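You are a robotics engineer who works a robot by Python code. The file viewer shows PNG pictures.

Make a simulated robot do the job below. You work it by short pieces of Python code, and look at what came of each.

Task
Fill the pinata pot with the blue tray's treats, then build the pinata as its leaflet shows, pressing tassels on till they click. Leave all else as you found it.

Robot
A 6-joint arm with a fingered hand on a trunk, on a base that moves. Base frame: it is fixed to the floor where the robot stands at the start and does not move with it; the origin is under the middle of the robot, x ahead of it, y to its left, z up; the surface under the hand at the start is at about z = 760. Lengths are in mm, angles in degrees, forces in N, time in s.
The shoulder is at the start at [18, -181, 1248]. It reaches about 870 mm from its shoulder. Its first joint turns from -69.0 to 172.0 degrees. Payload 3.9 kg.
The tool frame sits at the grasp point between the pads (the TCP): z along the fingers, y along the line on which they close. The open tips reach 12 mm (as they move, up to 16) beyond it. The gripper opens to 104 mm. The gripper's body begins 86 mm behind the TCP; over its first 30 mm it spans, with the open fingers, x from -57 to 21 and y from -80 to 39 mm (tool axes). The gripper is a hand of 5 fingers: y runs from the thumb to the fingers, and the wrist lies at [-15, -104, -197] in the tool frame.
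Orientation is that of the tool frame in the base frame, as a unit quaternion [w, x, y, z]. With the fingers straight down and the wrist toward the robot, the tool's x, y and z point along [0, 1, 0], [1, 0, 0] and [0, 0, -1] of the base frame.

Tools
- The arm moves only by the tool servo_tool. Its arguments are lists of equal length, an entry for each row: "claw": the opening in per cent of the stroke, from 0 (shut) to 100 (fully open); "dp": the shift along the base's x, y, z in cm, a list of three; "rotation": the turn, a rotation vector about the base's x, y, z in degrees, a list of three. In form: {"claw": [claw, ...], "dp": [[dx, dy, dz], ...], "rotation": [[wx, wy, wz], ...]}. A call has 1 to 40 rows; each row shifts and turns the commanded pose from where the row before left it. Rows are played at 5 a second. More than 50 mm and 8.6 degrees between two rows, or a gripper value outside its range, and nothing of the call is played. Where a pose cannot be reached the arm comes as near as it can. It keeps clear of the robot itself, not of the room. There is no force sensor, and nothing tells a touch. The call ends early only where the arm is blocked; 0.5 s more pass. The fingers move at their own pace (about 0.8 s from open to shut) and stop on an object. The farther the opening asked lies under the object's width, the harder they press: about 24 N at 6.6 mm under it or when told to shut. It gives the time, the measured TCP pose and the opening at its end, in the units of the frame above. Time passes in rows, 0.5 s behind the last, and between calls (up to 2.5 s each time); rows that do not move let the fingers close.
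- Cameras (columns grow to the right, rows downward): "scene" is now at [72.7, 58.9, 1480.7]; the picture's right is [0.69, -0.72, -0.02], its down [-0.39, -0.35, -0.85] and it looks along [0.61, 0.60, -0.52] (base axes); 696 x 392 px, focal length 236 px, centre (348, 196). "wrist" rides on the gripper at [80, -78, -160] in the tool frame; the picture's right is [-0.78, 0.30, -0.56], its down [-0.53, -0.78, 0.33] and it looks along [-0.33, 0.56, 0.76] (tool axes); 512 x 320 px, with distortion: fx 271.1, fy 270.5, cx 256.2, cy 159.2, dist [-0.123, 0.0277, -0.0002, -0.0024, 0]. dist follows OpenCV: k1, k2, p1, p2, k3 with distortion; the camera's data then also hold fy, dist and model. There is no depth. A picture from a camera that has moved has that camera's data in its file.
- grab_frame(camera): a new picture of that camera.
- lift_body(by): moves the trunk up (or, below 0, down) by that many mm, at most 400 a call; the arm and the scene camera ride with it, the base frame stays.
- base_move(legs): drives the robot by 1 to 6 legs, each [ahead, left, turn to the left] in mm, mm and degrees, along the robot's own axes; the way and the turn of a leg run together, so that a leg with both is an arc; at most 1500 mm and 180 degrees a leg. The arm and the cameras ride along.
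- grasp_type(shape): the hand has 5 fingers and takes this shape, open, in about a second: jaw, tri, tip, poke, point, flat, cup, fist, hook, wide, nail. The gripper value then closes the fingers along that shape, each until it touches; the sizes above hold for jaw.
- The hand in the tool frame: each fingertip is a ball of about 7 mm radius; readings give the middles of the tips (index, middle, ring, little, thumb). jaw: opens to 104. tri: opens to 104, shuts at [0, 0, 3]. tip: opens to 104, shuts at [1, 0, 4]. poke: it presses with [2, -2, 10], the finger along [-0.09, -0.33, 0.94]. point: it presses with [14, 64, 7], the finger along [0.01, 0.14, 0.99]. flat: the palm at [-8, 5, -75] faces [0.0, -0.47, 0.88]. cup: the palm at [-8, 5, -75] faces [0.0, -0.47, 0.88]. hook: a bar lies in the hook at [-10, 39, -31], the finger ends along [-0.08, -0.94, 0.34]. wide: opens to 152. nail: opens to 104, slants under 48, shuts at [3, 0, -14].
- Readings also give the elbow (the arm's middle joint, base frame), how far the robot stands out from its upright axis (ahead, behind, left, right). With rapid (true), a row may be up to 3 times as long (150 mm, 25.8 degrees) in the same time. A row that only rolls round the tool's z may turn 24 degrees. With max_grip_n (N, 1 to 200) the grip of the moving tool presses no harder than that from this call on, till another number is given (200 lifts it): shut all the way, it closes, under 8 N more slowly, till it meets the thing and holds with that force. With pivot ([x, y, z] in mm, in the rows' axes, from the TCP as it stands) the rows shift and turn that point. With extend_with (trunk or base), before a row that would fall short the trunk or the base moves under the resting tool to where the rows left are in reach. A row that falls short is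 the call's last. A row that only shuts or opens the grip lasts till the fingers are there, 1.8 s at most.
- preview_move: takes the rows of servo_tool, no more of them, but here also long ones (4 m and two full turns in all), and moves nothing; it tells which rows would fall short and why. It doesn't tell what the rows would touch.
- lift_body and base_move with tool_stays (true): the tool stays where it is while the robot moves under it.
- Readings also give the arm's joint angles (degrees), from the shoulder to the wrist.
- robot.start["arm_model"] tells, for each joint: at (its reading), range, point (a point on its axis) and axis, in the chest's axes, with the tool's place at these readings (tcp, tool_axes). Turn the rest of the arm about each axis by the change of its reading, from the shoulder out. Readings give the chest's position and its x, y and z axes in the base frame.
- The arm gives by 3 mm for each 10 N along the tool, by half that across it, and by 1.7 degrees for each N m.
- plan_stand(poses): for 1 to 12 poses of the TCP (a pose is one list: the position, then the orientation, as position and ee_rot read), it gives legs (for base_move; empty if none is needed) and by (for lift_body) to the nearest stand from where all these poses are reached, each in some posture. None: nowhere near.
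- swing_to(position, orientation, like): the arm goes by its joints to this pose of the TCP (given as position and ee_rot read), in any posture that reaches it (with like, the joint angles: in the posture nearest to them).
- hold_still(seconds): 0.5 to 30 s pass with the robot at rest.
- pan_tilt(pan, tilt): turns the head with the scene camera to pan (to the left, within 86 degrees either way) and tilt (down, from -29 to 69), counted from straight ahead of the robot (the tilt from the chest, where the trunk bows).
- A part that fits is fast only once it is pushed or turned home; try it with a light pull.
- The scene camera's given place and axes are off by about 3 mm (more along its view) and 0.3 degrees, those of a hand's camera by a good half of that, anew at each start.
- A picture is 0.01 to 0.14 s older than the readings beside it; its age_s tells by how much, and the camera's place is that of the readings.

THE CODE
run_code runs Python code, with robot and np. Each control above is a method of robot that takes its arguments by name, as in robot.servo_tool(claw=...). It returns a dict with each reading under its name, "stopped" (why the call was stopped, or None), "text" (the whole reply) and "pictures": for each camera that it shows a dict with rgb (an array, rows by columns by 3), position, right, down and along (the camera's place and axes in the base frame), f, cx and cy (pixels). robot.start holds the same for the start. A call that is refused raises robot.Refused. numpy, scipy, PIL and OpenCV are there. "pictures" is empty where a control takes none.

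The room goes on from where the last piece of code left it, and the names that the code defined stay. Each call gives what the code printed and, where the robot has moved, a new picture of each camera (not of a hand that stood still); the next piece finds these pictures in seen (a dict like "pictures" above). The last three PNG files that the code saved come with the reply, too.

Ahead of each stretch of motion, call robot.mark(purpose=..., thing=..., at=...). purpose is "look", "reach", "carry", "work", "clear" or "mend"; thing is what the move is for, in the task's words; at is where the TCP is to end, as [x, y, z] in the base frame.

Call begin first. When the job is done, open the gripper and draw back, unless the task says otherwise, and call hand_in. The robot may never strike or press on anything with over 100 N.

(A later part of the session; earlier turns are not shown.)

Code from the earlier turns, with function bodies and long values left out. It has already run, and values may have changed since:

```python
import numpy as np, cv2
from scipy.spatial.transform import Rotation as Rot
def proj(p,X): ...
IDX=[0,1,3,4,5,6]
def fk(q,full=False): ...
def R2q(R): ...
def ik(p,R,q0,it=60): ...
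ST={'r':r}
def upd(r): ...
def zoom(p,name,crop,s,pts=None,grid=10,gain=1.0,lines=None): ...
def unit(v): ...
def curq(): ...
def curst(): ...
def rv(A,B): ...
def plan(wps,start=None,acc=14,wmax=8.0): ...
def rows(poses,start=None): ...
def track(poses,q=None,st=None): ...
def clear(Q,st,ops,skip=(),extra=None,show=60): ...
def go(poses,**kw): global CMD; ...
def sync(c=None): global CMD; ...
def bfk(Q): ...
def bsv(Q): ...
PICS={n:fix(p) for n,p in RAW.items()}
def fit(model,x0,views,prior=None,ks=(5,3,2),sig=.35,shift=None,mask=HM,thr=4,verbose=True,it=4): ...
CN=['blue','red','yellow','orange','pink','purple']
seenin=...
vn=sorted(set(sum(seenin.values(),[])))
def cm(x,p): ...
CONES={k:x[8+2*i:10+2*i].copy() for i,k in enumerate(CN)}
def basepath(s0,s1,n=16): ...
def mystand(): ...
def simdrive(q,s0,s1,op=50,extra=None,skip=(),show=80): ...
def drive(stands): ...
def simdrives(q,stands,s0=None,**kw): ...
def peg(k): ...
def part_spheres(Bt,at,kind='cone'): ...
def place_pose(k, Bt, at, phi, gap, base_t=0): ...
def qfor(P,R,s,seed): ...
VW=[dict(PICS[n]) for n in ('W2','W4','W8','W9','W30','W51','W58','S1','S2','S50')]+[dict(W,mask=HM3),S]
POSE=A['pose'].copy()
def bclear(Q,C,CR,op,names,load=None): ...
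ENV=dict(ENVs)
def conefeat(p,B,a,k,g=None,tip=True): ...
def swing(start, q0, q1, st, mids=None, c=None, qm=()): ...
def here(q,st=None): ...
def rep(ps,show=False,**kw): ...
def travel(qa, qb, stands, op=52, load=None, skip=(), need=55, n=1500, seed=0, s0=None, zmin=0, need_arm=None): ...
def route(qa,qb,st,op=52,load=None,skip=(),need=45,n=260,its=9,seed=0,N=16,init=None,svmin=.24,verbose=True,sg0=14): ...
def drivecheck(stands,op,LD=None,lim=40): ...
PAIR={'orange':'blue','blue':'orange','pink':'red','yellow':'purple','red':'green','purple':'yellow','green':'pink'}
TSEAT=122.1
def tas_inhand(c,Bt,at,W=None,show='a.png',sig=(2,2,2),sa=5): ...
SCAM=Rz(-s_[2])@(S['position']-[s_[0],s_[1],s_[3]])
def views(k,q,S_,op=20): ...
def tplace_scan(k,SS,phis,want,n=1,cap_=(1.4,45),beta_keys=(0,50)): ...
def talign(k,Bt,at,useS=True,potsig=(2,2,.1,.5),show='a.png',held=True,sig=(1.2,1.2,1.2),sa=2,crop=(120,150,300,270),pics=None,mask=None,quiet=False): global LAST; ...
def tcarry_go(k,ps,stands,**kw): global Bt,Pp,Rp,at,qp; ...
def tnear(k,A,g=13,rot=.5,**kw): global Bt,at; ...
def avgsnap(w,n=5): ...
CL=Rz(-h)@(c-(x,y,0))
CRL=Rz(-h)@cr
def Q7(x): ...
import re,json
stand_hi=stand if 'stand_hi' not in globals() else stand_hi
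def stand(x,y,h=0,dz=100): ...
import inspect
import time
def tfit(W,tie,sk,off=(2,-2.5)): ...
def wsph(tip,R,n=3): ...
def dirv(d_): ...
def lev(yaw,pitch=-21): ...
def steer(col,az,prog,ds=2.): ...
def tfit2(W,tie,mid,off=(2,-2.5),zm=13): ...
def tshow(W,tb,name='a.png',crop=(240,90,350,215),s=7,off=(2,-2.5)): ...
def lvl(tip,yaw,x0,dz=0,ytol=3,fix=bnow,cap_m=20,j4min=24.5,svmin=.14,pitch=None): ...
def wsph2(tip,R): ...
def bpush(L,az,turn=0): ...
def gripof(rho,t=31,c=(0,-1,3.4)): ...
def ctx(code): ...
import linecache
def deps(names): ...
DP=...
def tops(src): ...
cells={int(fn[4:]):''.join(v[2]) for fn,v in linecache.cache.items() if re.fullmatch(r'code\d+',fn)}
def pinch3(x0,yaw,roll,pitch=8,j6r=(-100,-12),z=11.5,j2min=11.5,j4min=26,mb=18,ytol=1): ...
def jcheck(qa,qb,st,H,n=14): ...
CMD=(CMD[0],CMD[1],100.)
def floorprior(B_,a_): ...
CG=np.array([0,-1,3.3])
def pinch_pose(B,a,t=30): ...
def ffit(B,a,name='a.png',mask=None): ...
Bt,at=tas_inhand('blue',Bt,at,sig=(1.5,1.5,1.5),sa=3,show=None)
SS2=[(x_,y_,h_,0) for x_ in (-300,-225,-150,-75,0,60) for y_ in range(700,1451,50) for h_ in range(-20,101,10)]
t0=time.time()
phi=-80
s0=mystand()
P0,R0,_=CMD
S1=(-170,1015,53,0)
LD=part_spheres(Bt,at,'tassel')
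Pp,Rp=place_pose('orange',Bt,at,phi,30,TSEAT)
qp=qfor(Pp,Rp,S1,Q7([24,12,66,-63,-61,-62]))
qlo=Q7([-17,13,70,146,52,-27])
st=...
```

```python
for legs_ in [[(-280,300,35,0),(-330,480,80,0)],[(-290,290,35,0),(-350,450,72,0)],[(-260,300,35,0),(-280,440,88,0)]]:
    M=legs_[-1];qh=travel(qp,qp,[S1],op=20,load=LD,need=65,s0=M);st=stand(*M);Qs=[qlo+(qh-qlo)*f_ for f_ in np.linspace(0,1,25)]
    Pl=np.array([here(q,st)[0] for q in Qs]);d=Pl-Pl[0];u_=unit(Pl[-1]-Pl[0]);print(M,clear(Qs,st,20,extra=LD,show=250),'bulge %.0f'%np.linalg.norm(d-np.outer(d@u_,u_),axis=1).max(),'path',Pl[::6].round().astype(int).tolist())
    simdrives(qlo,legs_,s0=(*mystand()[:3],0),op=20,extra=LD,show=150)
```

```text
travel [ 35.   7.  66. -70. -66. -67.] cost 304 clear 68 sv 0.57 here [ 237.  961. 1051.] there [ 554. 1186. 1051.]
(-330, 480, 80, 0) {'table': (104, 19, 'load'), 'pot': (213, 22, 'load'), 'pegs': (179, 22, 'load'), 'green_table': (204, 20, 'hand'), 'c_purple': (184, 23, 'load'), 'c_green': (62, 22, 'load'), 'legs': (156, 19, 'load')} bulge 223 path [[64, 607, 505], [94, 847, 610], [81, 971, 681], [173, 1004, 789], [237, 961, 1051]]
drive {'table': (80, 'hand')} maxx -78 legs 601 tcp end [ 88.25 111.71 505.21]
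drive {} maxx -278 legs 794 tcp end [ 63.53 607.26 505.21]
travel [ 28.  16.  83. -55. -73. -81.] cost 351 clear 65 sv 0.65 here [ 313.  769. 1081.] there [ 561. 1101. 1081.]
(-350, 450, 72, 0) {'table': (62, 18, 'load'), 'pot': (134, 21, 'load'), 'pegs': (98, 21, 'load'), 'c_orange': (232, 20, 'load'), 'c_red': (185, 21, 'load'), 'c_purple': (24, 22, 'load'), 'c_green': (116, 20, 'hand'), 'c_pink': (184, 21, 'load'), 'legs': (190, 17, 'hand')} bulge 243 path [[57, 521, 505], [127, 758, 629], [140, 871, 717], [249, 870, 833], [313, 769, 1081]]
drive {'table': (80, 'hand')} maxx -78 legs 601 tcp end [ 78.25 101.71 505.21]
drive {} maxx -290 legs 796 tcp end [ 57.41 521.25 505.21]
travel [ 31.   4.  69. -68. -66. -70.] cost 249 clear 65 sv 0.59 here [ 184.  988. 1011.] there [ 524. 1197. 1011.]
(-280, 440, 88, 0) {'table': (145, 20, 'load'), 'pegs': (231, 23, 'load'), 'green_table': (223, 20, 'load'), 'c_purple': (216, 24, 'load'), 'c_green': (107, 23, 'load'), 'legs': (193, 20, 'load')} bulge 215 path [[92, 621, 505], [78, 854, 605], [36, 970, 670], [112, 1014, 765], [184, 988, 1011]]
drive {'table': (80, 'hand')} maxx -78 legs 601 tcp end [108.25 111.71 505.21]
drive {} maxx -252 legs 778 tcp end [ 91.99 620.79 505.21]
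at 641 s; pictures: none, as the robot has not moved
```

```python
legs_=[(-280,300,35,0),(-340,460,80,0)];M=legs_[-1];stM=stand(*M);rng=np.random.default_rng(0);names=list(ENV);path_=basepath(M,S1,12);mu=Q7([20,12,90,-55,-70,-60]);sg=np.array([14,8,0,14,20,14,14.]);F_=np.linspace(0,1,13)
for it in range(6):
    Qc=mu+rng.normal(size=(300,7))*sg;Qc[0]=mu;Qs=(qlo+(Qc-qlo)[:,None]*F_[None,:,None]).reshape(-1,7);p=bfk(Qs)[0].reshape(300,13,3);d=p-p[:,:1];u_=d[:,-1]/np.linalg.norm(d[:,-1],axis=1)[:,None];bul=np.linalg.norm(d-np.einsum('ntk,nk->nt',d,u_)[...,None]*u_[:,None],axis=2).max(1)
    cs=bclear(Qs,np.tile(stM[0],(len(Qs),1)),np.tile(stM[1],(len(Qs),1,1)),20,names,LD)[0].reshape(300,13).min(1);cd=np.full(300,999.)
    for s_ in path_: c_,cr_=stand(*s_);cd=np.minimum(cd,bclear(Qc,np.tile(c_,(300,1)),np.tile(cr_,(300,1,1)),20,names,LD)[0])
    cost=np.linalg.norm(p[:,-1]-fk(qp)[0],axis=1)+2*np.abs(Qc-qp).sum(1)+20*np.clip(bul-180,0,999)+10*np.clip(150-cs,0,999)+25*np.clip(70-cd,0,999)+40*np.clip(10-Qc[:,1],0,99)+3000*np.clip(.35-bsv(Qc),0,9)
    j=np.argsort(cost);mu=Qc[j[0]];sg=.5*sg+.5*Qc[j[:30]].std(0)
qh=mu;print(qh[IDX].round(),'bulge %.0f swing clear %.0f drive clear %.0f cost %.0f'%(bul[j[0]],cs[j[0]],cd[j[0]],cost[j[0]]),here(qh,stM)[0].round(),here(qh,stand(*S1))[0].round(),Pp.round())
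QM2=route(qh,qp,stand(*S1),op=20,load=LD,need=60,n=150,its=6)
```

```text
[ 10.  11. 106. -44. -45. -56.] bulge 179 swing clear 156 drive clear 69 cost 354 [ 171.  905. 1053.] [ 487. 1180. 1053.] [ 559. 1125.  949.]
route cost 294 len 294 sv 0.42 clear [84. 84. 84. 85. 87. 88. 90. 92. 93. 89. 83. 76. 66. 54. 38. 20.]
at 641 s; pictures: none, as the robot has not moved
```

```python
P0,R0,_=CMD;R1=Rot.from_rotvec(np.radians(14)*R0[:,1]).as_matrix()@R0
ps=plan([dict(p=P0+(-30,0,110),R=R1,v=28)]);Q,E_=track(ps);print(Q[:,4].max(),Q[-1][IDX].round(),robot.preview_move(**rows(ps))['text'].split('\n')[0]);assert Q[:,4].max()<161
go(ps);assert ST['r']['grip_width']>10
r=upd(robot.lift_body(by=351));sync();print(r['stopped'],r['position'],r['grip_width'],curq()[IDX],mystand(),r['trunk travel left (down, up)'])
print(ST['r']['fingertips']);Bt,at=tas_inhand('blue',Bt,at,sig=(.7,.7,.7),sa=3,show=None)
```

```text
154.74202194420693 [-11.  17.  92. 147.  55. -21.] every row is in reach
t 642.2 at [197.7 -71.6 156.6] err [ 0.28 -1.03  2.15] rot [-0.2   0.23  0.09] grip 17.5
None [196.6, -72.2, 505.6] 17.5 [-17.5  13.   70.5 145.5  52.5 -26.9] (-77.5, 238.0, 14.0, 0.0) [-351.0, 106.0]
[[0.7, 15.4, 3.6], [-7.6, -2.7, -58.2], [-25.4, -6.0, -65.2], [-36.7, -4.1, -71.1], [0.8, -17.3, 3.1]]
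n/med px [(45, 0.08)]
in tool [31.71 -3.34 12.71] [-0.96, 0.021, -0.279] turned 0.2 grasp [ 2.91 -2.72  4.34] sd [0.14 0.27 0.85 0.58 1.41] tips t,r (array([32.7, 57.6, 32.1]), array([11.1, 50.1,  7.6]))
at 647 s; pictures: scene, wrist
```

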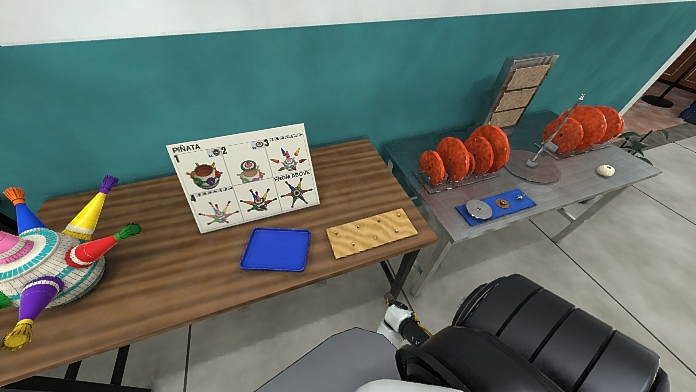

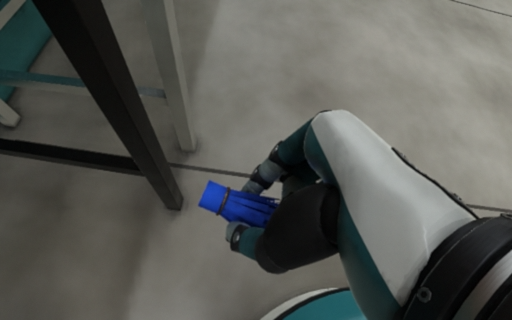

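```python
print([(i,re.findall(r'pan_tilt\([^)]*\)',c_)) for i,c_ in sorted(cells.items()) if 'pan_tilt(' in c_][-6:],SCAM)
LD=part_spheres(Bt,at,'tassel');drivecheck(legs_,20,LD,45);drive([s_[:3] for s_ in legs_]);assert ST['r']['grip_width']>10
st=curst();q0=curq();Ph,Rh=here(qh,st);Qs=[q0+(qh-q0)*f_ for f_ in np.linspace(0,1,25)];print(mystand(),clear(Qs,st,20,extra=LD,show=250),Ph)
```

```text
[(2, ['pan_tilt(pan=15,tilt=52)']), (20, ['pan_tilt(pan=-33,tilt=46)'])] [  75.8   -51.02 1453.89]
drive clear {'table': 83}
base [-338.7, 459.1, 80.1] tcp [57.3, 584.6, 507.8] t 650.9 grip 17.5
(-338.7, 459.1, 80.1, 0.0) {'table': (167, 7, 'hand'), 'c_purple': (177, 24, 'load'), 'c_green': (156, 22, 'load')} [ 171.19  903.91 1053.99]
at 651 s; pictures: scene, wrist
```

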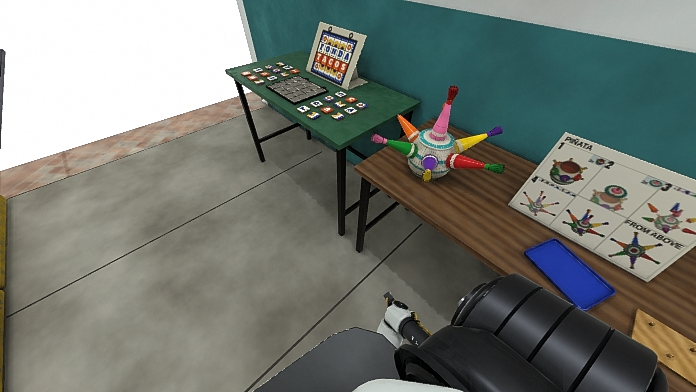

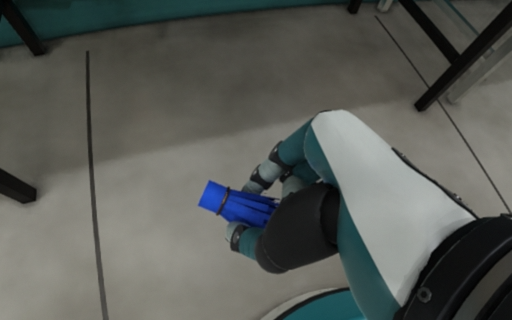

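```python
r=upd(robot.swing_to(position=Ph.tolist(),orientation=R2q(Rh),like=qh.tolist()));sync();print(r['stopped'],r['time_s'],r['position'],r['grip_width'],curq()[IDX],mystand(),CMD[2])
assert r['grip_width']>10
Bt,at=tas_inhand('blue',Bt,at,sig=(.7,.7,.7),sa=3,show=None)
drivecheck([S1],20,LD,45)
```

```text
Traceback (most recent call last):
  File "code429", line 1, in <module>
    r=upd(robot.swing_to(position=Ph.tolist(),orientation=R2q(Rh),like=qh.tolist()));sync();print(r['stopped'],r['time_s'],r['position'],r['grip_width'],curq()[IDX],mystand(),CMD[2])
          ~~~~~~~~~~~~~~^^^^^^^^^^^^^^^^^^^^^^^^^^^^^^^^^^^^^^^^^^^^^^^^^^^^^^^^^^^
Refused: it found no way there; nothing moved
at 651 s; pictures: scene, wrist
```

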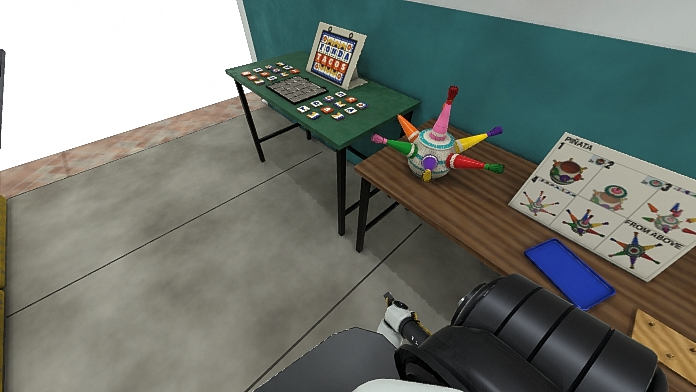

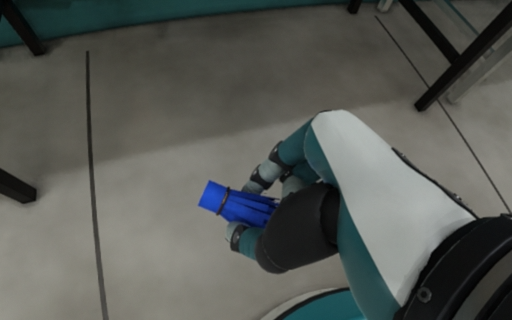

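```python
st=curst();q0=curq();print(q0[IDX]);CAND=[]
for q in [[10,20,106,-44,-45,-56],[5,20,110,-30,-40,-56],[0,20,105,-20,-40,-50],[-5,20,100,0,-45,-40],[-10,20,95,15,-50,-20],[-12,20,90,30,-50,20],[-15,18,85,14,-60,70]]:
    q=Q7(np.array(q,float));Qs=[q0+(q-q0)*f_ for f_ in np.linspace(0,1,25)];Pl=np.array([here(x_,st)[0] for x_ in Qs]);d=Pl-Pl[0];u_=unit(Pl[-1]-Pl[0]);t_=np.clip(d@u_,0,np.linalg.norm(Pl[-1]-Pl[0]))
    cl=min([v[0] for v in clear(Qs,st,20,extra=LD,show=999).values()]);bl=np.linalg.norm(d-np.outer(t_,u_),axis=1).max();lin=np.linalg.norm(Pl-(Pl[0]+np.outer(np.linspace(0,1,25),Pl[-1]-Pl[0])),axis=1).max()
    print(q[IDX],Pl[-1].round(),'clear',cl,'bulge %.0f / %.0f'%(bl,lin),'sink %.0f'%(min(Pl[0,2],Pl[-1,2])-Pl[:,2].min()));CAND.append((q,cl))
```

```text
[-17.7  13.1  71.1 145.8  52.8 -27.1]
[ 10.  20. 106. -44. -45. -56.] [ 207.  893. 1092.] clear 129 bulge 182 / 187 sink 0
[  5.  20. 110. -30. -40. -56.] [ 179.  905. 1046.] clear 150 bulge 153 / 167 sink 0
[  0.  20. 105. -20. -40. -50.] [178. 890. 930.] clear 142 bulge 129 / 147 sink 0
[ -5.  20. 100.   0. -45. -40.] [146. 840. 781.] clear 139 bulge 112 / 146 sink 0
[-10.  20.  95.  15. -50. -20.] [ 91. 761. 672.] clear 180 bulge 97 / 153 sink 0
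[-12.  20.  90.  30. -50.  20.] [ 24. 733. 626.] clear 195 bulge 72 / 151 sink 0
[-15.  18.  85.  14. -60.  70.] [ 44. 658. 584.] clear 198 bulge 121 / 164 sink 0
at 651 s; pictures: none, as the robot has not moved
```

```python
for q,cl in CAND:
    P_,R_=here(q,st)
    try: r=upd(robot.swing_to(position=P_.tolist(),orientation=R2q(R_),like=q.tolist()))
    except robot.Refused as e: print(q[IDX],e);continue
    sync();print('done',q[IDX],r['stopped'],r['time_s'],r['position'],r['grip_width'],curq()[IDX],mystand(),CMD[2]);break
assert ST['r']['grip_width']>10
Bt,at=tas_inhand('blue',Bt,at,sig=(.7,.7,.7),sa=3,show=None)
simdrive(curq(),mystand(),S1,op=20,extra=LD,show=150)
```

```text
[ 10.  20. 106. -44. -45. -56.] it found no way there; nothing moved
[  5.  20. 110. -30. -40. -56.] it found no way there; nothing moved
[  0.  20. 105. -20. -40. -50.] it found no way there; nothing moved
[ -5.  20. 100.   0. -45. -40.] it found no way there; nothing moved
[-10.  20.  95.  15. -50. -20.] it found no way there; nothing moved
[-12.  20.  90.  30. -50.  20.] it found no way there; nothing moved
[-15.  18.  85.  14. -60.  70.] it found no way there; nothing moved
n/med px [(46, 0.06)]
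in tool [31.62 -3.   13.04] [-0.957, 0.01, -0.29] turned 0.9 grasp [ 2.91 -2.71  4.35] sd [0.24 0.18 0.8  0.66 1.28] tips t,r (array([32.5, 58.2, 32.2]), array([11.1, 49.8,  7.6]))
drive {'table': (79, 'hand'), 'legs': (102, 'load')} maxx -170 legs 515 tcp end [237.67 946.29 508.23]
at 651 s; pictures: scene, wrist
```

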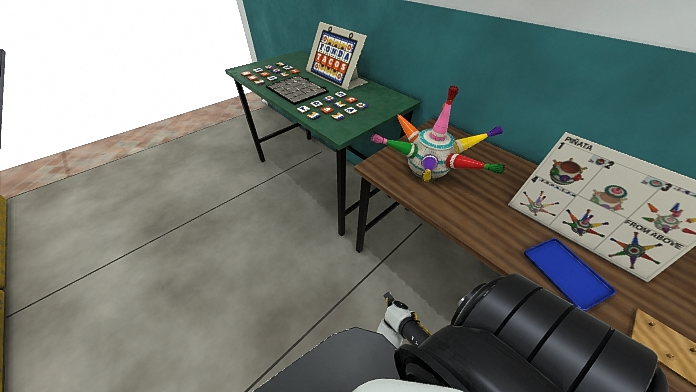

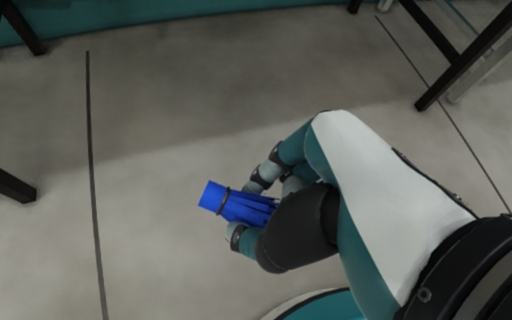

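```python
print(ST['r']['text'][:1500])
def pvj(qs,show=260):
    st=curst();ps=[(*here(x_,st),0) for x_ in qs];return robot.preview_move(**rows(ps))['text'][:show].replace('\n',' | ')
q0=curq()
for d in ([0,-2,0,0,0,0],[0,-5,0,0,0,0],[0,-9,0,0,0,0],[0,8,0,0,0,0],[20,7,30,-20,-20,0]):
    print(d,pvj([q0+Q7(np.array(d,float))*f_ for f_ in np.linspace(0,1,8)[1:]]))
print(pvj([q0+(qh-q0)*f_ for f_ in np.linspace(0,1,36)[1:]],900))
```

```text
time_s: 650.9
position: [57.3, 584.6, 507.8]
ee_rot: [-0.161, 0.87, 0.429, 0.183]
grip_width: 17.5
shape: tip
fingertips: [[0.7, 15.4, 3.6], [-7.6, -2.7, -58.2], [-25.4, -6.0, -65.2], [-36.7, -4.1, -71.1], [0.8, -17.3, 3.1]]
joint angles: [-17.7, 13.1, 0.0, 71.1, 145.8, 52.8, -27.1]
elbow: [-94.3, 355.6, 936.3]
trunk travel left (down, up): [-352.0, 106.0]
robot x, y, heading: [-338.7, 459.1, 80.1]
stands out: [284.0, 321.0, 291.0, 404.0]
chest position: [-336.8, 437.2, 1247.4]
chest axes: [[0.1739, 0.9843, -0.0297], [-0.9847, 0.1741, 0.0032], [0.0083, 0.0286, 0.9996]]
head pan, tilt: [-32.9, 46.1]
[0, -2, 0, 0, 0, 0] every row is in reach | fingertips at the last pose, as now bent (base frame): [[44.0, 580.0, 496.0], [15.0, 557.0, 550.0], [2.0, 544.0, 548.0], [-6.0, 534.0, 548.0], [19.0, 599.0, 501.0]]
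[0, -5, 0, 0, 0, 0] would fall short: row 5, 6, 7 (row 5: the arm would meet the robot's body; short by 8.0 mm and 1.0 degrees; no clear posture reaches the last pose from here; it does with the base 71.0 mm ahead and 71.0 to the left; it does with the tool turned by [9.0, 10.0, 
[0, -9, 0, 0, 0, 0] would fall short: row 3, 4, 5, 6, 7 (row 3: the arm would meet the robot's body; short by 12.0 mm and 1.0 degrees; no clear posture reaches the last pose from here; it does with the base 71.0 mm ahead and 71.0 to the left; it does with the tool turned by [20.0
[0, 8, 0, 0, 0, 0] every row is in reach | fingertips at the last pose, as now bent (base frame): [[155.0, 574.0, 533.0], [119.0, 550.0, 583.0], [107.0, 537.0, 580.0], [100.0, 526.0, 579.0], [128.0, 591.0, 534.0]]
[20, 7, 30, -20, -20, 0] every row is in reach | fingertips at the last pose, as now bent (base frame): [[110.0, 972.0, 924.0], [93.0, 908.0, 918.0], [92.0, 901.0, 901.0], [93.0, 894.0, 890.0], [78.0, 971.0, 920.0]]
every row is in reach | fingertips at the last pose, as now bent (base frame): [[172.0, 919.0, 1048.0], [112.0, 892.0, 1054.0], [104.0, 892.0, 1071.0], [96.0, 894.0, 1082.0], [176.0, 889.0, 1057.0]]
at 651 s; pictures: scene, wrist
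```

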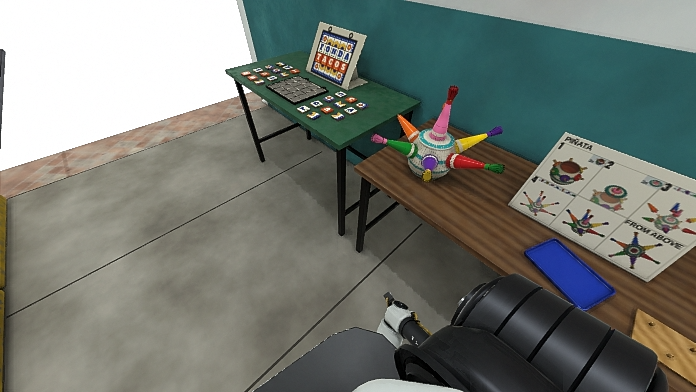

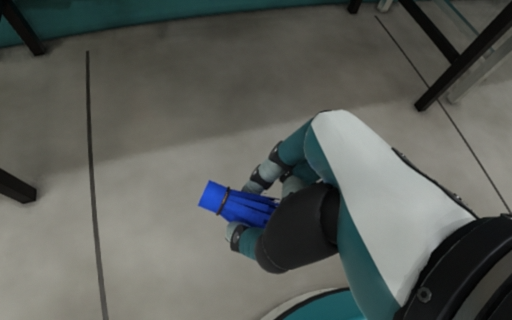

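```python
for S_ in [(-170,1015,53,0),(-150,1000,50,0),(-170,1015,60,0),(-120,1000,55,0),(-150,1060,55,0),(-200,1000,60,0),(-120,1060,48,0)]:
    P1_,R1_=place_pose('orange',Bt,at,phi,0,TSEAT);P2,R2=place_pose('orange',Bt,at,phi,50,TSEAT)
    try: q=qfor(P1_,R1_,S_,Q7([24,12,67,117,62,117]));q2=qfor(P2,R2,S_,q)
    except AssertionError: print(S_,'no');continue
    print(S_,q[IDX].round(),q2[IDX].round(),bsv(np.array([q,q2])).round(2),clear([q,q2],stand(*S_),20,show=70),views('orange',qfor(*place_pose('orange',Bt,at,phi,14,TSEAT),S_,q),S_))
```

```text
(-170, 1015, 53, 0) [ 18.  25.  90. 136.  72. 101.] [ 25.  20.  85. 132.  72.  98.] [0.67 0.65] {'c_orange': (20, 0, 'hand'), 'c_green': (29, 0, 'arm')} free [18, 43] between 44 scene-axis 80 dist 828
(-150, 1000, 50, 0) [ 20.  17.  90. 130.  71.  98.] [ 27.  12.  85. 126.  70.  96.] [0.66 0.64] {'c_orange': (20, 0, 'hand'), 'c_green': (33, 0, 'arm')} free [18, 43] between 46 scene-axis 81 dist 812
(-170, 1015, 60, 0) [ 11.  36.  93. 144.  79. 108.] [ 19.  31.  90. 139.  79. 103.] [0.67 0.67] {'c_orange': (20, 0, 'hand'), 'c_green': (13, 0, 'arm')} free [18, 43] between 44 scene-axis 80 dist 831
(-120, 1000, 55, 0) [ 13.  22.  99. 133.  79. 100.] [ 20.  17.  94. 129.  78.  96.] [0.7 0.7] {'c_orange': (20, 0, 'hand'), 'c_green': (9, 0, 'arm')} free [18, 43] between 47 scene-axis 80 dist 791
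(-150, 1060, 55, 0) [  7.  35. 100. 144.  79. 106.] [ 15.  29.  97. 140.  78. 100.] [0.68 0.7 ] {'c_orange': (20, 0, 'hand'), 'c_green': (13, 0, 'arm')} free [17, 41] between 44 scene-axis 77 dist 813
(-200, 1000, 60, 0) [ 17.  35.  85. 143.  75. 107.] [ 25.  30.  80. 138.  74. 103.] [0.64 0.61] {'c_orange': (20, 0, 'hand'), 'c_green': (27, 0, 'arm')} free [18, 43] between 43 scene-axis 81 dist 854
(-120, 1060, 48, 0) [ 10.  22. 102. 135.  74.  98.] [ 17.  16.  99. 131.  73.  93.] [0.69 0.69] {'c_orange': (20, 0, 'hand'), 'c_green': (24, 0, 'arm')} free [17, 41] between 46 scene-axis 77 dist 787
at 651 s; pictures: none, as the robot has not moved
```

```python
o=[]
for ph in (-80,-85,-90):
  P1_,R1_=place_pose('orange',Bt,at,ph,-5,TSEAT);P2,R2=place_pose('orange',Bt,at,ph,50,TSEAT)
  for S_ in [(x_,y_,h_,0) for x_ in (-240,-205,-170,-135) for y_ in (980,1020,1060,1100) for h_ in (38,43,48,53)]:
    try: q=qfor(P1_,R1_,S_,Q7([18,25,90,136,72,101]));q2=qfor(P2,R2,S_,q)
    except AssertionError: continue
    c_=clear([q,q2],stand(*S_),20,skip=('c_orange',),show=200);m=min(v[0] for v in c_.values())
    if min(q[1],q2[1])>=14 and max(q[4],q2[4])<150: o.append((min(m,55)-.03*np.hypot(S_[0]+170,S_[1]-1015),m,ph,S_,q,q2,min(c_,key=lambda k:c_[k][0])))
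o.sort(key=lambda r:-r[0])
for _,m,ph,S_,q,q2,w_ in o[:8]: print(m,w_,ph,S_,q[IDX].round(),q2[IDX].round(),bsv(np.array([q,q2])).round(2),views('orange',qfor(*place_pose('orange',Bt,at,ph,14,TSEAT),S_,q),S_))
_,m,ph,S_,q,q2,w_=o[0];q0=curq();print(pvj([q0+(q2-q0)*f_ for f_ in np.linspace(0,1,30)[1:]]+[q]))
```

```text
57 c_green -85 (-205, 1060, 48, 0) [ 22.  24.  81. 130.  63. 105.] [ 29.  18.  76. 126.  64. 102.] [0.59 0.56] free [17, 42] between 47 scene-axis 79 dist 853
64 c_green -90 (-205, 1060, 48, 0) [ 23.  21.  77. 121.  62. 111.] [ 31.  16.  72. 117.  63. 109.] [0.54 0.51] free [17, 42] between 52 scene-axis 79 dist 853
54 c_green -80 (-205, 1020, 48, 0) [ 26.  21.  79. 133.  64. 100.] [ 34.  15.  73. 129.  64.  98.] [0.59 0.55] free [18, 43] between 43 scene-axis 81 dist 853
54 c_green -90 (-205, 1020, 53, 0) [ 24.  23.  75. 121.  66. 113.] [ 32.  18.  69. 116.  66. 111.] [0.54 0.49] free [18, 43] between 53 scene-axis 81 dist 855
56 c_green -80 (-240, 1020, 48, 0) [ 32.  22.  69. 133.  59. 102.] [ 40.  17.  62. 128.  59. 101.] [0.51 0.45] free [19, 44] between 42 scene-axis 82 dist 881
56 c_green -80 (-240, 1020, 53, 0) [ 27.  29.  73. 138.  63. 104.] [ 35.  23.  67. 133.  63. 101.] [0.56 0.5 ] free [18, 43] between 42 scene-axis 81 dist 883
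71 c_green -85 (-240, 1020, 48, 0) [ 34.  19.  65. 123.  58. 109.] [ 42.  15.  57. 118.  58. 109.] [0.46 0.38] free [19, 44] between 47 scene-axis 82 dist 881
64 c_green -85 (-240, 1020, 53, 0) [ 28.  26.  69. 129.  62. 110.] [ 37.  21.  63. 124.  62. 108.] [0.51 0.45] free [18, 43] between 47 scene-axis 81 dist 883
every row is in reach | fingertips at the last pose, as now bent (base frame): [[296.0, 898.0, 922.0], [230.0, 901.0, 918.0], [221.0, 913.0, 928.0], [214.0, 924.0, 932.0], [284.0, 880.0, 946.0]]
at 651 s; pictures: scene, wrist
```

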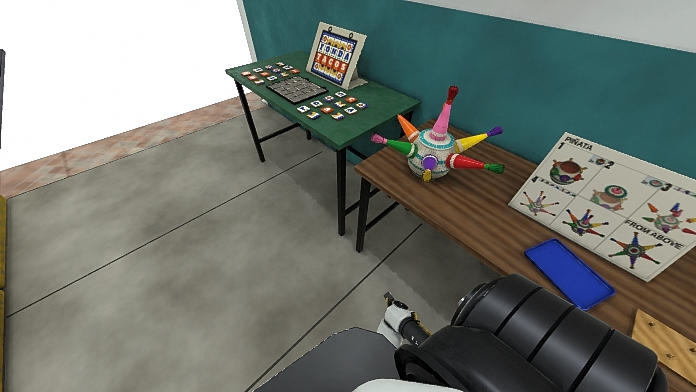

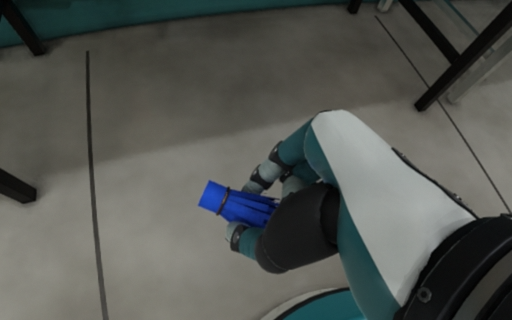

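```python
travel_neg=travel;exec(inspect.getsource(travel_neg).replace('20*np.clip(Q[:,5]+25,0,999)','20*np.clip(30-Q[:,5],0,999)').replace('30*np.clip(-Q[:,1],0,99)','30*np.clip(16-Q[:,1],0,99)'))
route_old=route;exec(inspect.getsource(route_old).replace('np.clip(-4-Q[:,:,1],0,99)','np.clip(12.5+np.minimum(f,1-f)*12-Q[:,:,1],0,99)'))
phi=-85;stands=[(-205,1060,48,0)];LD=part_spheres(Bt,at,'tassel');st=curst();q0=curq();st1=stand(*stands[0])
Pp,Rp=place_pose('orange',Bt,at,phi,30,TSEAT);qp=qfor(Pp,Rp,stands[0],Q7([26,21,78,128,64,103]));print(qp[IDX].round())
qh=travel(qp,qp,stands,op=20,load=LD,need=70);simdrives(qh,stands,op=20,extra=LD)
ps=plan(swing(CMD,q0,qh,st,qm=route(q0,qh,st,op=20,load=LD,need=80,n=150,its=6)));Q=rep(ps,True,extra=LD);print(robot.preview_move(**rows(ps[:40]))['text'][:200])
Ph,Rh=here(qh,st1);QM2=route(qh,qp,st1,op=20,load=LD,need=60,n=150,its=6);ps2=plan(swing((Ph,Rh,0),qh,qp,st1,qm=QM2),start=(Ph,Rh,0));rep(ps2,True,q=qh,st=st1,extra=LD);
```

```text
[ 27.  20.  78. 128.  64. 103.]
travel [ 36.  17.  85. 132.  73.  89.] cost 300 clear 70 sv 0.66 here [ 238.  961. 1053.] there [ 551. 1179. 1053.]
drive {'c_green': (70, 'hand')} maxx -205 legs 549 tcp end [ 550.76 1178.71 1052.89]
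route cost 1175 len 1175 sv 0.55 clear [268. 242. 221. 196. 166. 143. 128. 118. 114. 119. 127. 120. 122. 103.  93. 103.]
rows 24 ikerr 0.0001 margin 17 maxdq 6 qend [ 36.  17.  85. 132.  73.  89.] clear {}
  sv min 0.56 j2 min 14
[[  60  589  512  -18   14   72  146   53  -26]
 [  67  600  522  -18   14   73  147   53  -23]
 [  77  618  538  -18   15   76  147   54  -18]
 [  88  638  560  -17   16   79  147   55  -12]
 [  99  659  582  -17   17   82  147   56   -6]
 [ 108  680  605  -16   17   85  147   57    1]
 [ 117  700  628  -16   18   87  147   58    7]
 [ 126  719  653  -14   19   89  146   59   12]
 [ 134  738  677  -13   19   91  146   60   18]
 [ 142  757  702  -11   19   93  146   61   24]
 [ 150  775  727   -9   20   95  145   63   30]
 [ 158  793  753   -7   20   96  144   64   35]
 [ 166  811  779   -4   20   96  143   65   41]
 [ 174  828  805   -1   20   96  143   66   46]
 [ 182  846  831    3   20   96  142   68   51]
 [ 190  862  858    6   19   96  140   69   56]
 [ 199  879  886   10   19   95  139   70   61]
 [ 207  895  914   15   19   94  138   71   66]
 [ 214  911  943   19   18   93  137   72   71]
 [ 222  926  974   24   18   91  135   72   76]
 [ 229  940 1005   29   18   89  134   73   81]
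 [ 234  951 1031   33   17   87  133   73   85]
 [ 237  958 1047   35   17   86  132   73   88]
 [ 239  960 1054   36   17   85  132   73   89]]
every row is in reach
fingertips at the last pose, as now bent (base frame): [[245.0, 968.0, 1041.0], [180.0, 971.0, 1041.0], [171.0, 984.0, 1051.0], [164.0, 994.0, 1056.0], [235.0, 950.0, 1065.0]]
route cost 157 len 157 sv 0.57 clear [114. 106. 101.  97.  94.  92.  91.  91.  91.  88.  83.  76.  66.  54.  38.  20.]
rows 6 ikerr 0.0001 margin 29 maxdq 5 qend [ 27.  20.  78. 128.  64. 103.] clear {'c_orange': (20, 5, 'load')}
  sv min 0.57 j2 min 18
[[ 553 1173 1047   35   18   86  133   73   90]
 [ 558 1160 1032   32   20   86  135   70   92]
 [ 559 1150 1001   30   19   83  129   66   96]
 [ 559 1137  973   28   20   80  128   65  100]
 [ 559 1128  955   27   20   79  128   64  102]
 [ 559 1125  949   27   20   78  128   64  103]]
at 651 s; pictures: scene, wrist
```

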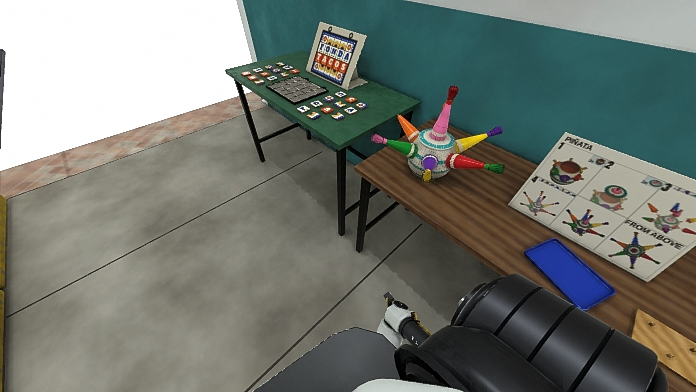

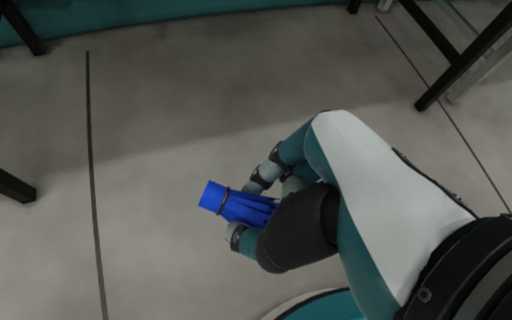

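```python
S=avgsnap('S',4);L=[proj(S,np.array([peg(k)[0]+peg(k)[1]*t for t in (20,122,172 if k!='orange' else 128)])) for k in PAIR];zoom(S,'a.png',(360,75,515,195),7,grid=0,lines=L);print(POSE)
```

```text
[533.63 857.54   0.    24.26]
at 651 s; pictures: a.png
```

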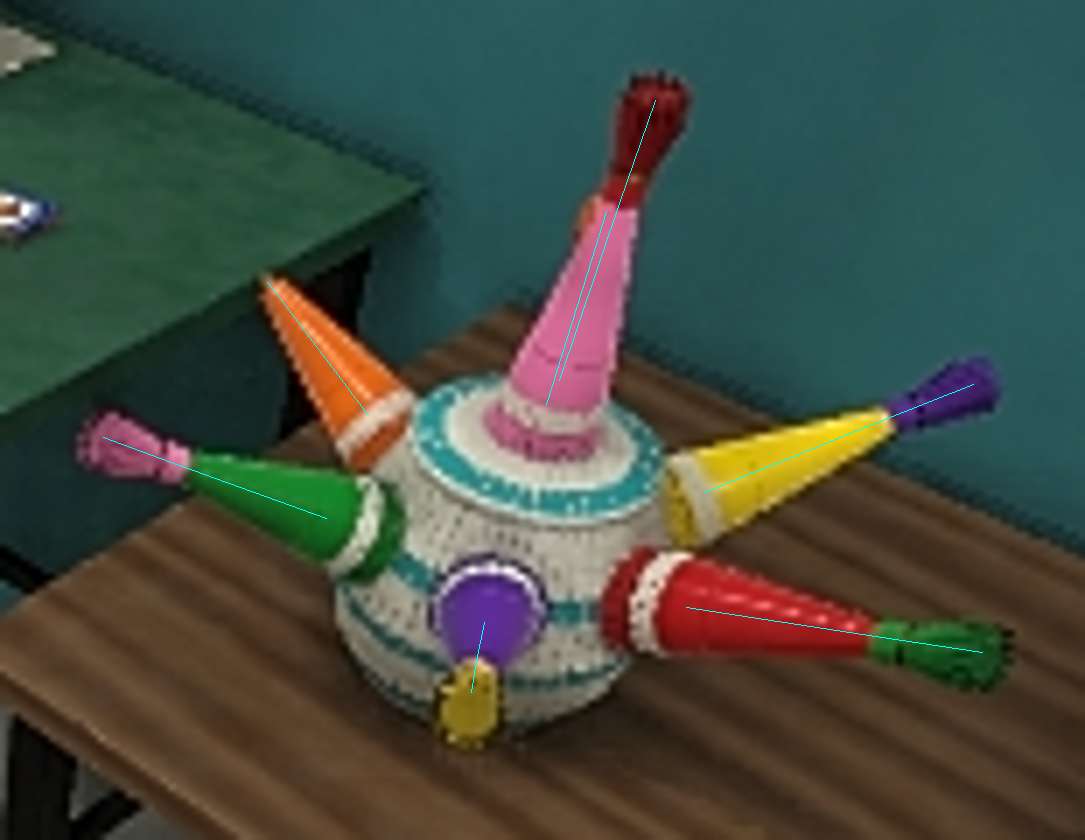

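```python
robot.mark(purpose='carry',thing='blue tassel onto the orange cone',at=[float(v) for v in place_pose('orange',Bt,at,phi,0,TSEAT)[0]])
A=tcarry_go('orange',ps,stands,crop=(90,120,290,260));print(curq()[IDX],mystand())
```

```text
t 656.1 at [ 239.4  961.5 1051.5] err [ 0.9   1.44 -2.21] rot [-0.23  0.34  0.02] grip 17.2
drive clear {'c_green': 72}
base [-200.5, 1064.8, 48.2] tcp [552.5, 1182.2, 1052.1] t 660.9 grip 17.2
n/med px [(43, 0.26)]
in tool [31.33 -3.19 13.41] [-0.952, 0.009, -0.306] turned 1.0 grasp [ 2.77 -2.92  4.22] sd [0.97 0.16 0.25 1.65 0.75] tips t,r (array([32.3, 59. , 31.6]), array([11.3, 49.2,  8. ]))
route cost 150 len 150 sv 0.58 clear [115. 108. 102.  99.  96.  94.  92.  89.  86.  83.  78.  72.  63.  51.  37.  20.]
rows 6 ikerr 0.0001 margin 30 maxdq 5 qend [ 26.  21.  79. 128.  65. 104.] clear {'c_orange': (20, 5, 'load')}
  sv min 0.58 j2 min 18
t 663.0 at [ 557.8 1126.7  948.7] err [-1.6   2.28  0.27] rot [0.21 0.08 0.44] grip 17.2
Traceback (most recent call last):
  File "code236", line 20, in tcarry_go
    return talign(k,Bt,at,sig=(1,1,1),sa=4,**kw)
  File "code47", line 8, in fit
    p=corr(views[i],S[i]);F=model(x,p);w='dist' in p;mk=p.get('mask',mask if w else None)
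                            ~~~~~^^^^^
  File "code165", line 5, in potcones
    Bp_,ap_=pegp(c,pose);F+=conefeat(p,Bp_+3.2*ap_,ap_,c,tip=False)[:2]
                            ~~~~~~~~^^^^^^^^^^^^^^^^^^^^^^^^^^^^^^^
  File "code107", line 3, in conefeat
    r0,hb,r1,H,rt,rp,Ht=CG if g is None else g;O=p['position'];rr=lambda t:r1+(rt-r1)*(t-hb)/(H-hb)
    ^^^^^^^^^^^^^^^^^^^
ValueError: not enough values to unpack (expected 7, got 3)
at 663 s; pictures: scene, wrist
```

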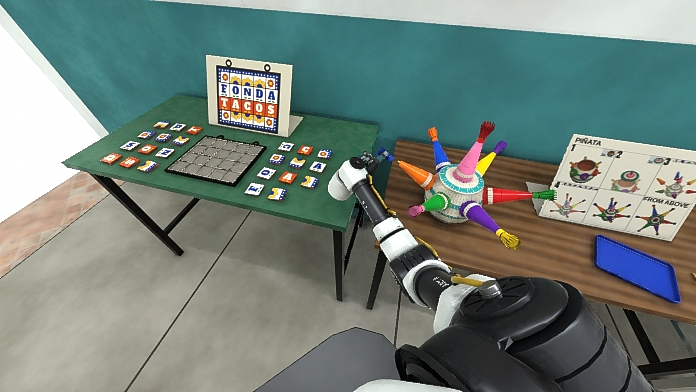

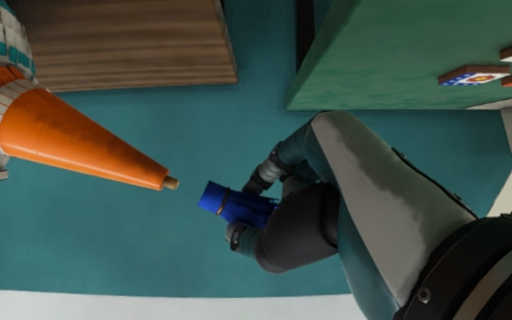

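```python
CGRIP=CG
cells={int(fn[4:]):''.join(v[2]) for fn,v in linecache.cache.items() if re.fullmatch(r'code\d+',fn)}
for i in sorted(cells):
    try: u=tops(cells[i])
    except SyntaxError: continue
    if i>406 and u&DP: print(i,u&DP)
    if 'CG' in u or re.search(r'CG\[',cells[i]):
        for l in cells[i].split('\n'):
            if re.search(r'\bCG\b',l): print('   ',i,l[:330])
def seven(v): 
    try: v=np.asarray(v,float);return v.ndim==1 and 7<=len(v)<=40 and ((v>115)&(v<135)).any() and ((v>24)&(v<32)).any()
    except Exception: return False
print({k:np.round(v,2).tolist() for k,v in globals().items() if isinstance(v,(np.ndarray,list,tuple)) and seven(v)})
```

```text
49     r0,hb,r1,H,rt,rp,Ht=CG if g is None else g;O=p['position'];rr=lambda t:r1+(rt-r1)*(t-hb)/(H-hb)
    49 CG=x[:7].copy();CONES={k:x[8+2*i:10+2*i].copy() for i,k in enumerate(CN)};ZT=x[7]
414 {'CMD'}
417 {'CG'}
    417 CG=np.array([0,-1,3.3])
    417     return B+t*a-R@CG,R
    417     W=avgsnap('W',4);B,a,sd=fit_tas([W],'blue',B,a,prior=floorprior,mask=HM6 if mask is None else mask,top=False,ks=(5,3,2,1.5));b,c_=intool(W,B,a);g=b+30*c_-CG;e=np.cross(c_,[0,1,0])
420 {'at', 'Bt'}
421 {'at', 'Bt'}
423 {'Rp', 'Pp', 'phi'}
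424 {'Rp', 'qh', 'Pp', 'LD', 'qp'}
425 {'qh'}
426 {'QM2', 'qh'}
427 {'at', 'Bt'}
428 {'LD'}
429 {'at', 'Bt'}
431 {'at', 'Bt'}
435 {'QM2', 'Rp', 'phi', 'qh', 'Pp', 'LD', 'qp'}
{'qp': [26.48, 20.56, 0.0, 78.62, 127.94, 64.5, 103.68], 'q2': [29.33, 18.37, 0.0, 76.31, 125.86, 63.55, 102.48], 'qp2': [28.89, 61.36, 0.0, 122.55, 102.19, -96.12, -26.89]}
at 663 s; pictures: none, as the robot has not moved
```

```python
conefeat_new=conefeat;src=cells[49];ns={};exec(src[src.index('def conefeat'):src.index('x0=x.copy()')],globals(),ns);conefeat=ns['conefeat']
try:
    x=np.r_[27.5,10,26,118,8.3,4.3,128,760.7,np.concatenate([CONES[k] for k in CN])];xo,sd=fit(cm,x,VW,shift=(.6,.1),ks=(5,3,2,2));print(xo[:8],sd[:8])
    xo,sd=fit(cm,xo,VW,shift=(.6,.1),ks=(3,2,2));print(xo[:8],sd[:8])
finally: conefeat=conefeat_new
CG=xo[:7].copy()
```

```text
Traceback (most recent call last):
  File "code441", line 3, in <module>
    x=np.r_[27.5,10,26,118,8.3,4.3,128,760.7,np.concatenate([CONES[k] for k in CN])];xo,sd=fit(cm,x,VW,shift=(.6,.1),ks=(5,3,2,2));print(xo[:8],sd[:8])
                                                                                           ~~~^^^^^^^^^^^^^^^^^^^^^^^^^^^^^^^^^^^^
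  File "code47", line 8, in fit
    p=corr(views[i],S[i]);F=model(x,p);w='dist' in p;mk=p.get('mask',mask if w else None)
                            ~~~~~^^^^^
  File "code48", line 18, in cm
    if p['name'] in seenin[k]: F+=conefeat(p,np.r_[x[8+2*i:10+2*i],x[7]],ZU,k,x[:7])
       ~^^^^^^^^
KeyError: 'name'
at 663 s; pictures: none, as the robot has not moved
```

```python
print(cells[48][:cells[48].index('def cm')][-700:]);print(seenin,vn,CN)
vv=sorted({n_ for v in seenin.values() for n_ in v});VW2=[dict(PICS[n_],name=n_) for n_ in vv]
conefeat=ns['conefeat']
try:
    x=np.r_[27.5,10,26,118,8.3,4.3,128,760.7,np.concatenate([CONES[k] for k in CN])];xo,sd=fit(cm,x,VW2,shift=(.6,.1),ks=(5,3,2,2));print(xo[:8],sd[:8])
    xo,sd=fit(cm,xo,VW2,shift=(.6,.1),ks=(3,2,2));print(xo[:8],sd[:8])
finally: conefeat=conefeat_new
CG=xo[:7].copy()
```

```text
*a,a,r1,12,'near',.3),k,'white'))
    X,T,U=circ(O,B,a,r0,12,'near',.3);F.append((X,T,U*.3-a,'white',None))
    F[1]=(F[1][0],F[1][1],F[1][2]*.3-a,k,'white')
    if tip:
        F.append((*sil(O,B,a,H+5,rp,Ht-1.5,rp,2),'wood',None))
        X,T,U=circ(O,B+Ht*a,a,rp-.7,3,'far',.9);F.append((X,T,U*.3+a,'wood',None))
    return F
CN=['blue','red','yellow','orange','pink','purple']
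seenin={'blue':['W5','W6','W7','W10','W25','S1','S8'],'red':['W0','W10','W15','W16','W20','S1','S8'],'yellow':['W0','W10','W14','S1','S8'],'orange':['W2','W3','W4','S1','S2'],'pink':['W2','W3','W4','W5','S1','S8'],'purple':['W0','S0','S1']}
vn=sorted(set(sum(seenin.values(),[])));VW=[dict(PICS[n],name=n) for n in vn]

{'blue': ['W5', 'W6', 'W7', 'W10', 'W25', 'S1', 'S8'], 'red': ['W0', 'W10', 'W15', 'W16', 'W20', 'S1', 'S8'], 'yellow': ['W0', 'W10', 'W14', 'S1', 'S8'], 'orange': ['W2', 'W3', 'W4', 'S1', 'S2'], 'pink': ['W2', 'W3', 'W4', 'W5', 'S1', 'S8'], 'purple': ['W0', 'S0', 'S1']} ['S0', 'S1', 'S2', 'S8', 'W0', 'W10', 'W14', 'W15', 'W16', 'W2', 'W20', 'W25', 'W3', 'W4', 'W5', 'W6', 'W7'] ['blue', 'red', 'yellow', 'orange', 'pink', 'purple']
n/med px [(39, 0.23), (406, 0.17), (67, 0.18), (266, 0.15), (171, 0.16), (177, 0.18), (77, 0.18), (69, 0.25), (59, 0.21), (116, 0.16), (71, 0.33), (22, 0.68), (117, 0.11), (111, 0.12), (154, 0.18), (78, 0.24), (49, 0.26)]
[ 28.08  13.6   26.71 119.08   8.08   3.7  128.75 760.64] [0.13 0.19 0.06 0.43 0.11 0.12 0.29 0.43]
n/med px [(39, 0.21), (406, 0.17), (67, 0.18), (266, 0.15), (170, 0.16), (176, 0.18), (77, 0.18), (68, 0.25), (59, 0.21), (115, 0.15), (71, 0.33), (22, 0.65), (118, 0.12), (111, 0.12), (154, 0.17), (78, 0.23), (49, 0.26)]
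[ 28.02  13.65  26.71 119.16   8.07   3.69 128.8  760.58] [0.15 0.2  0.06 0.44 0.11 0.12 0.3  0.44]
at 663 s; pictures: none, as the robot has not moved
```

```python
CG[3]=118.9;CG[6]=128.7
A=talign('orange',Bt,at,sig=(1,1,1),sa=4,crop=(90,120,290,260));print(curq()[IDX],mystand())
```

```text
n/med px [(118, 0.15), (437, 0.2)]
cone out 3.9 gap 30.4 lat [-3.58  1.57 -2.64] |4.7| (along view -4.2, across 2.2) tilt 1.2 pot [533.57 858.08   0.03  24.23] in tool [31.09 -2.91 14.07] [-0.952, 0.002, -0.305]
[ 25.8  20.6  80.3 128.5  65.  103.1] (-200.5, 1064.7, 48.2, 1.0)
at 663 s; pictures: a.png
```

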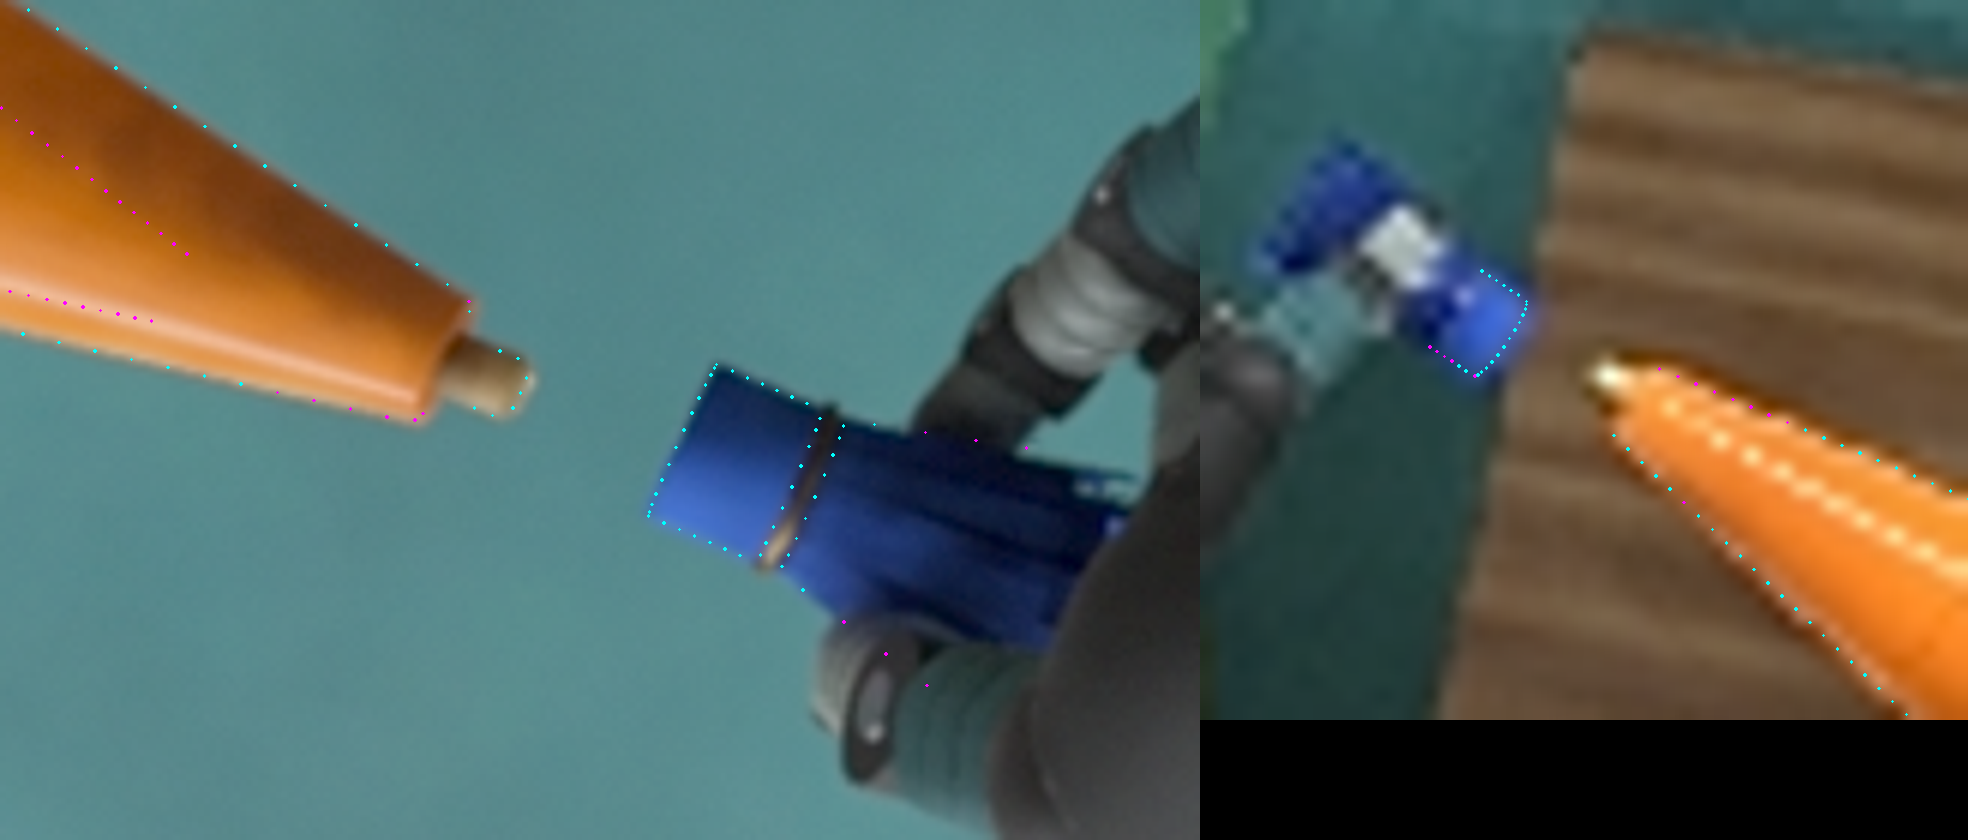

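```python
A=tnear('orange',A,crop=(110,130,290,250))
```

```text
t 664.0 at [ 559.2 1107.9  943.2] err [-2.33  0.71 -0.37] rot [ 0.25 -0.04 -0.1 ] grip 17.2
n/med px [(129, 0.15), (447, 0.2)]
cone out 4.0 gap 12.8 lat [-1.51 -0.24  0.85] |1.8| (along view -1.3, across -1.2) tilt 0.6 pot [534.55 857.73   0.02  24.23] in tool [30.84 -2.63 14.81] [-0.953, 0.006, -0.303]
at 664 s; pictures: scene, wrist, a.png
```

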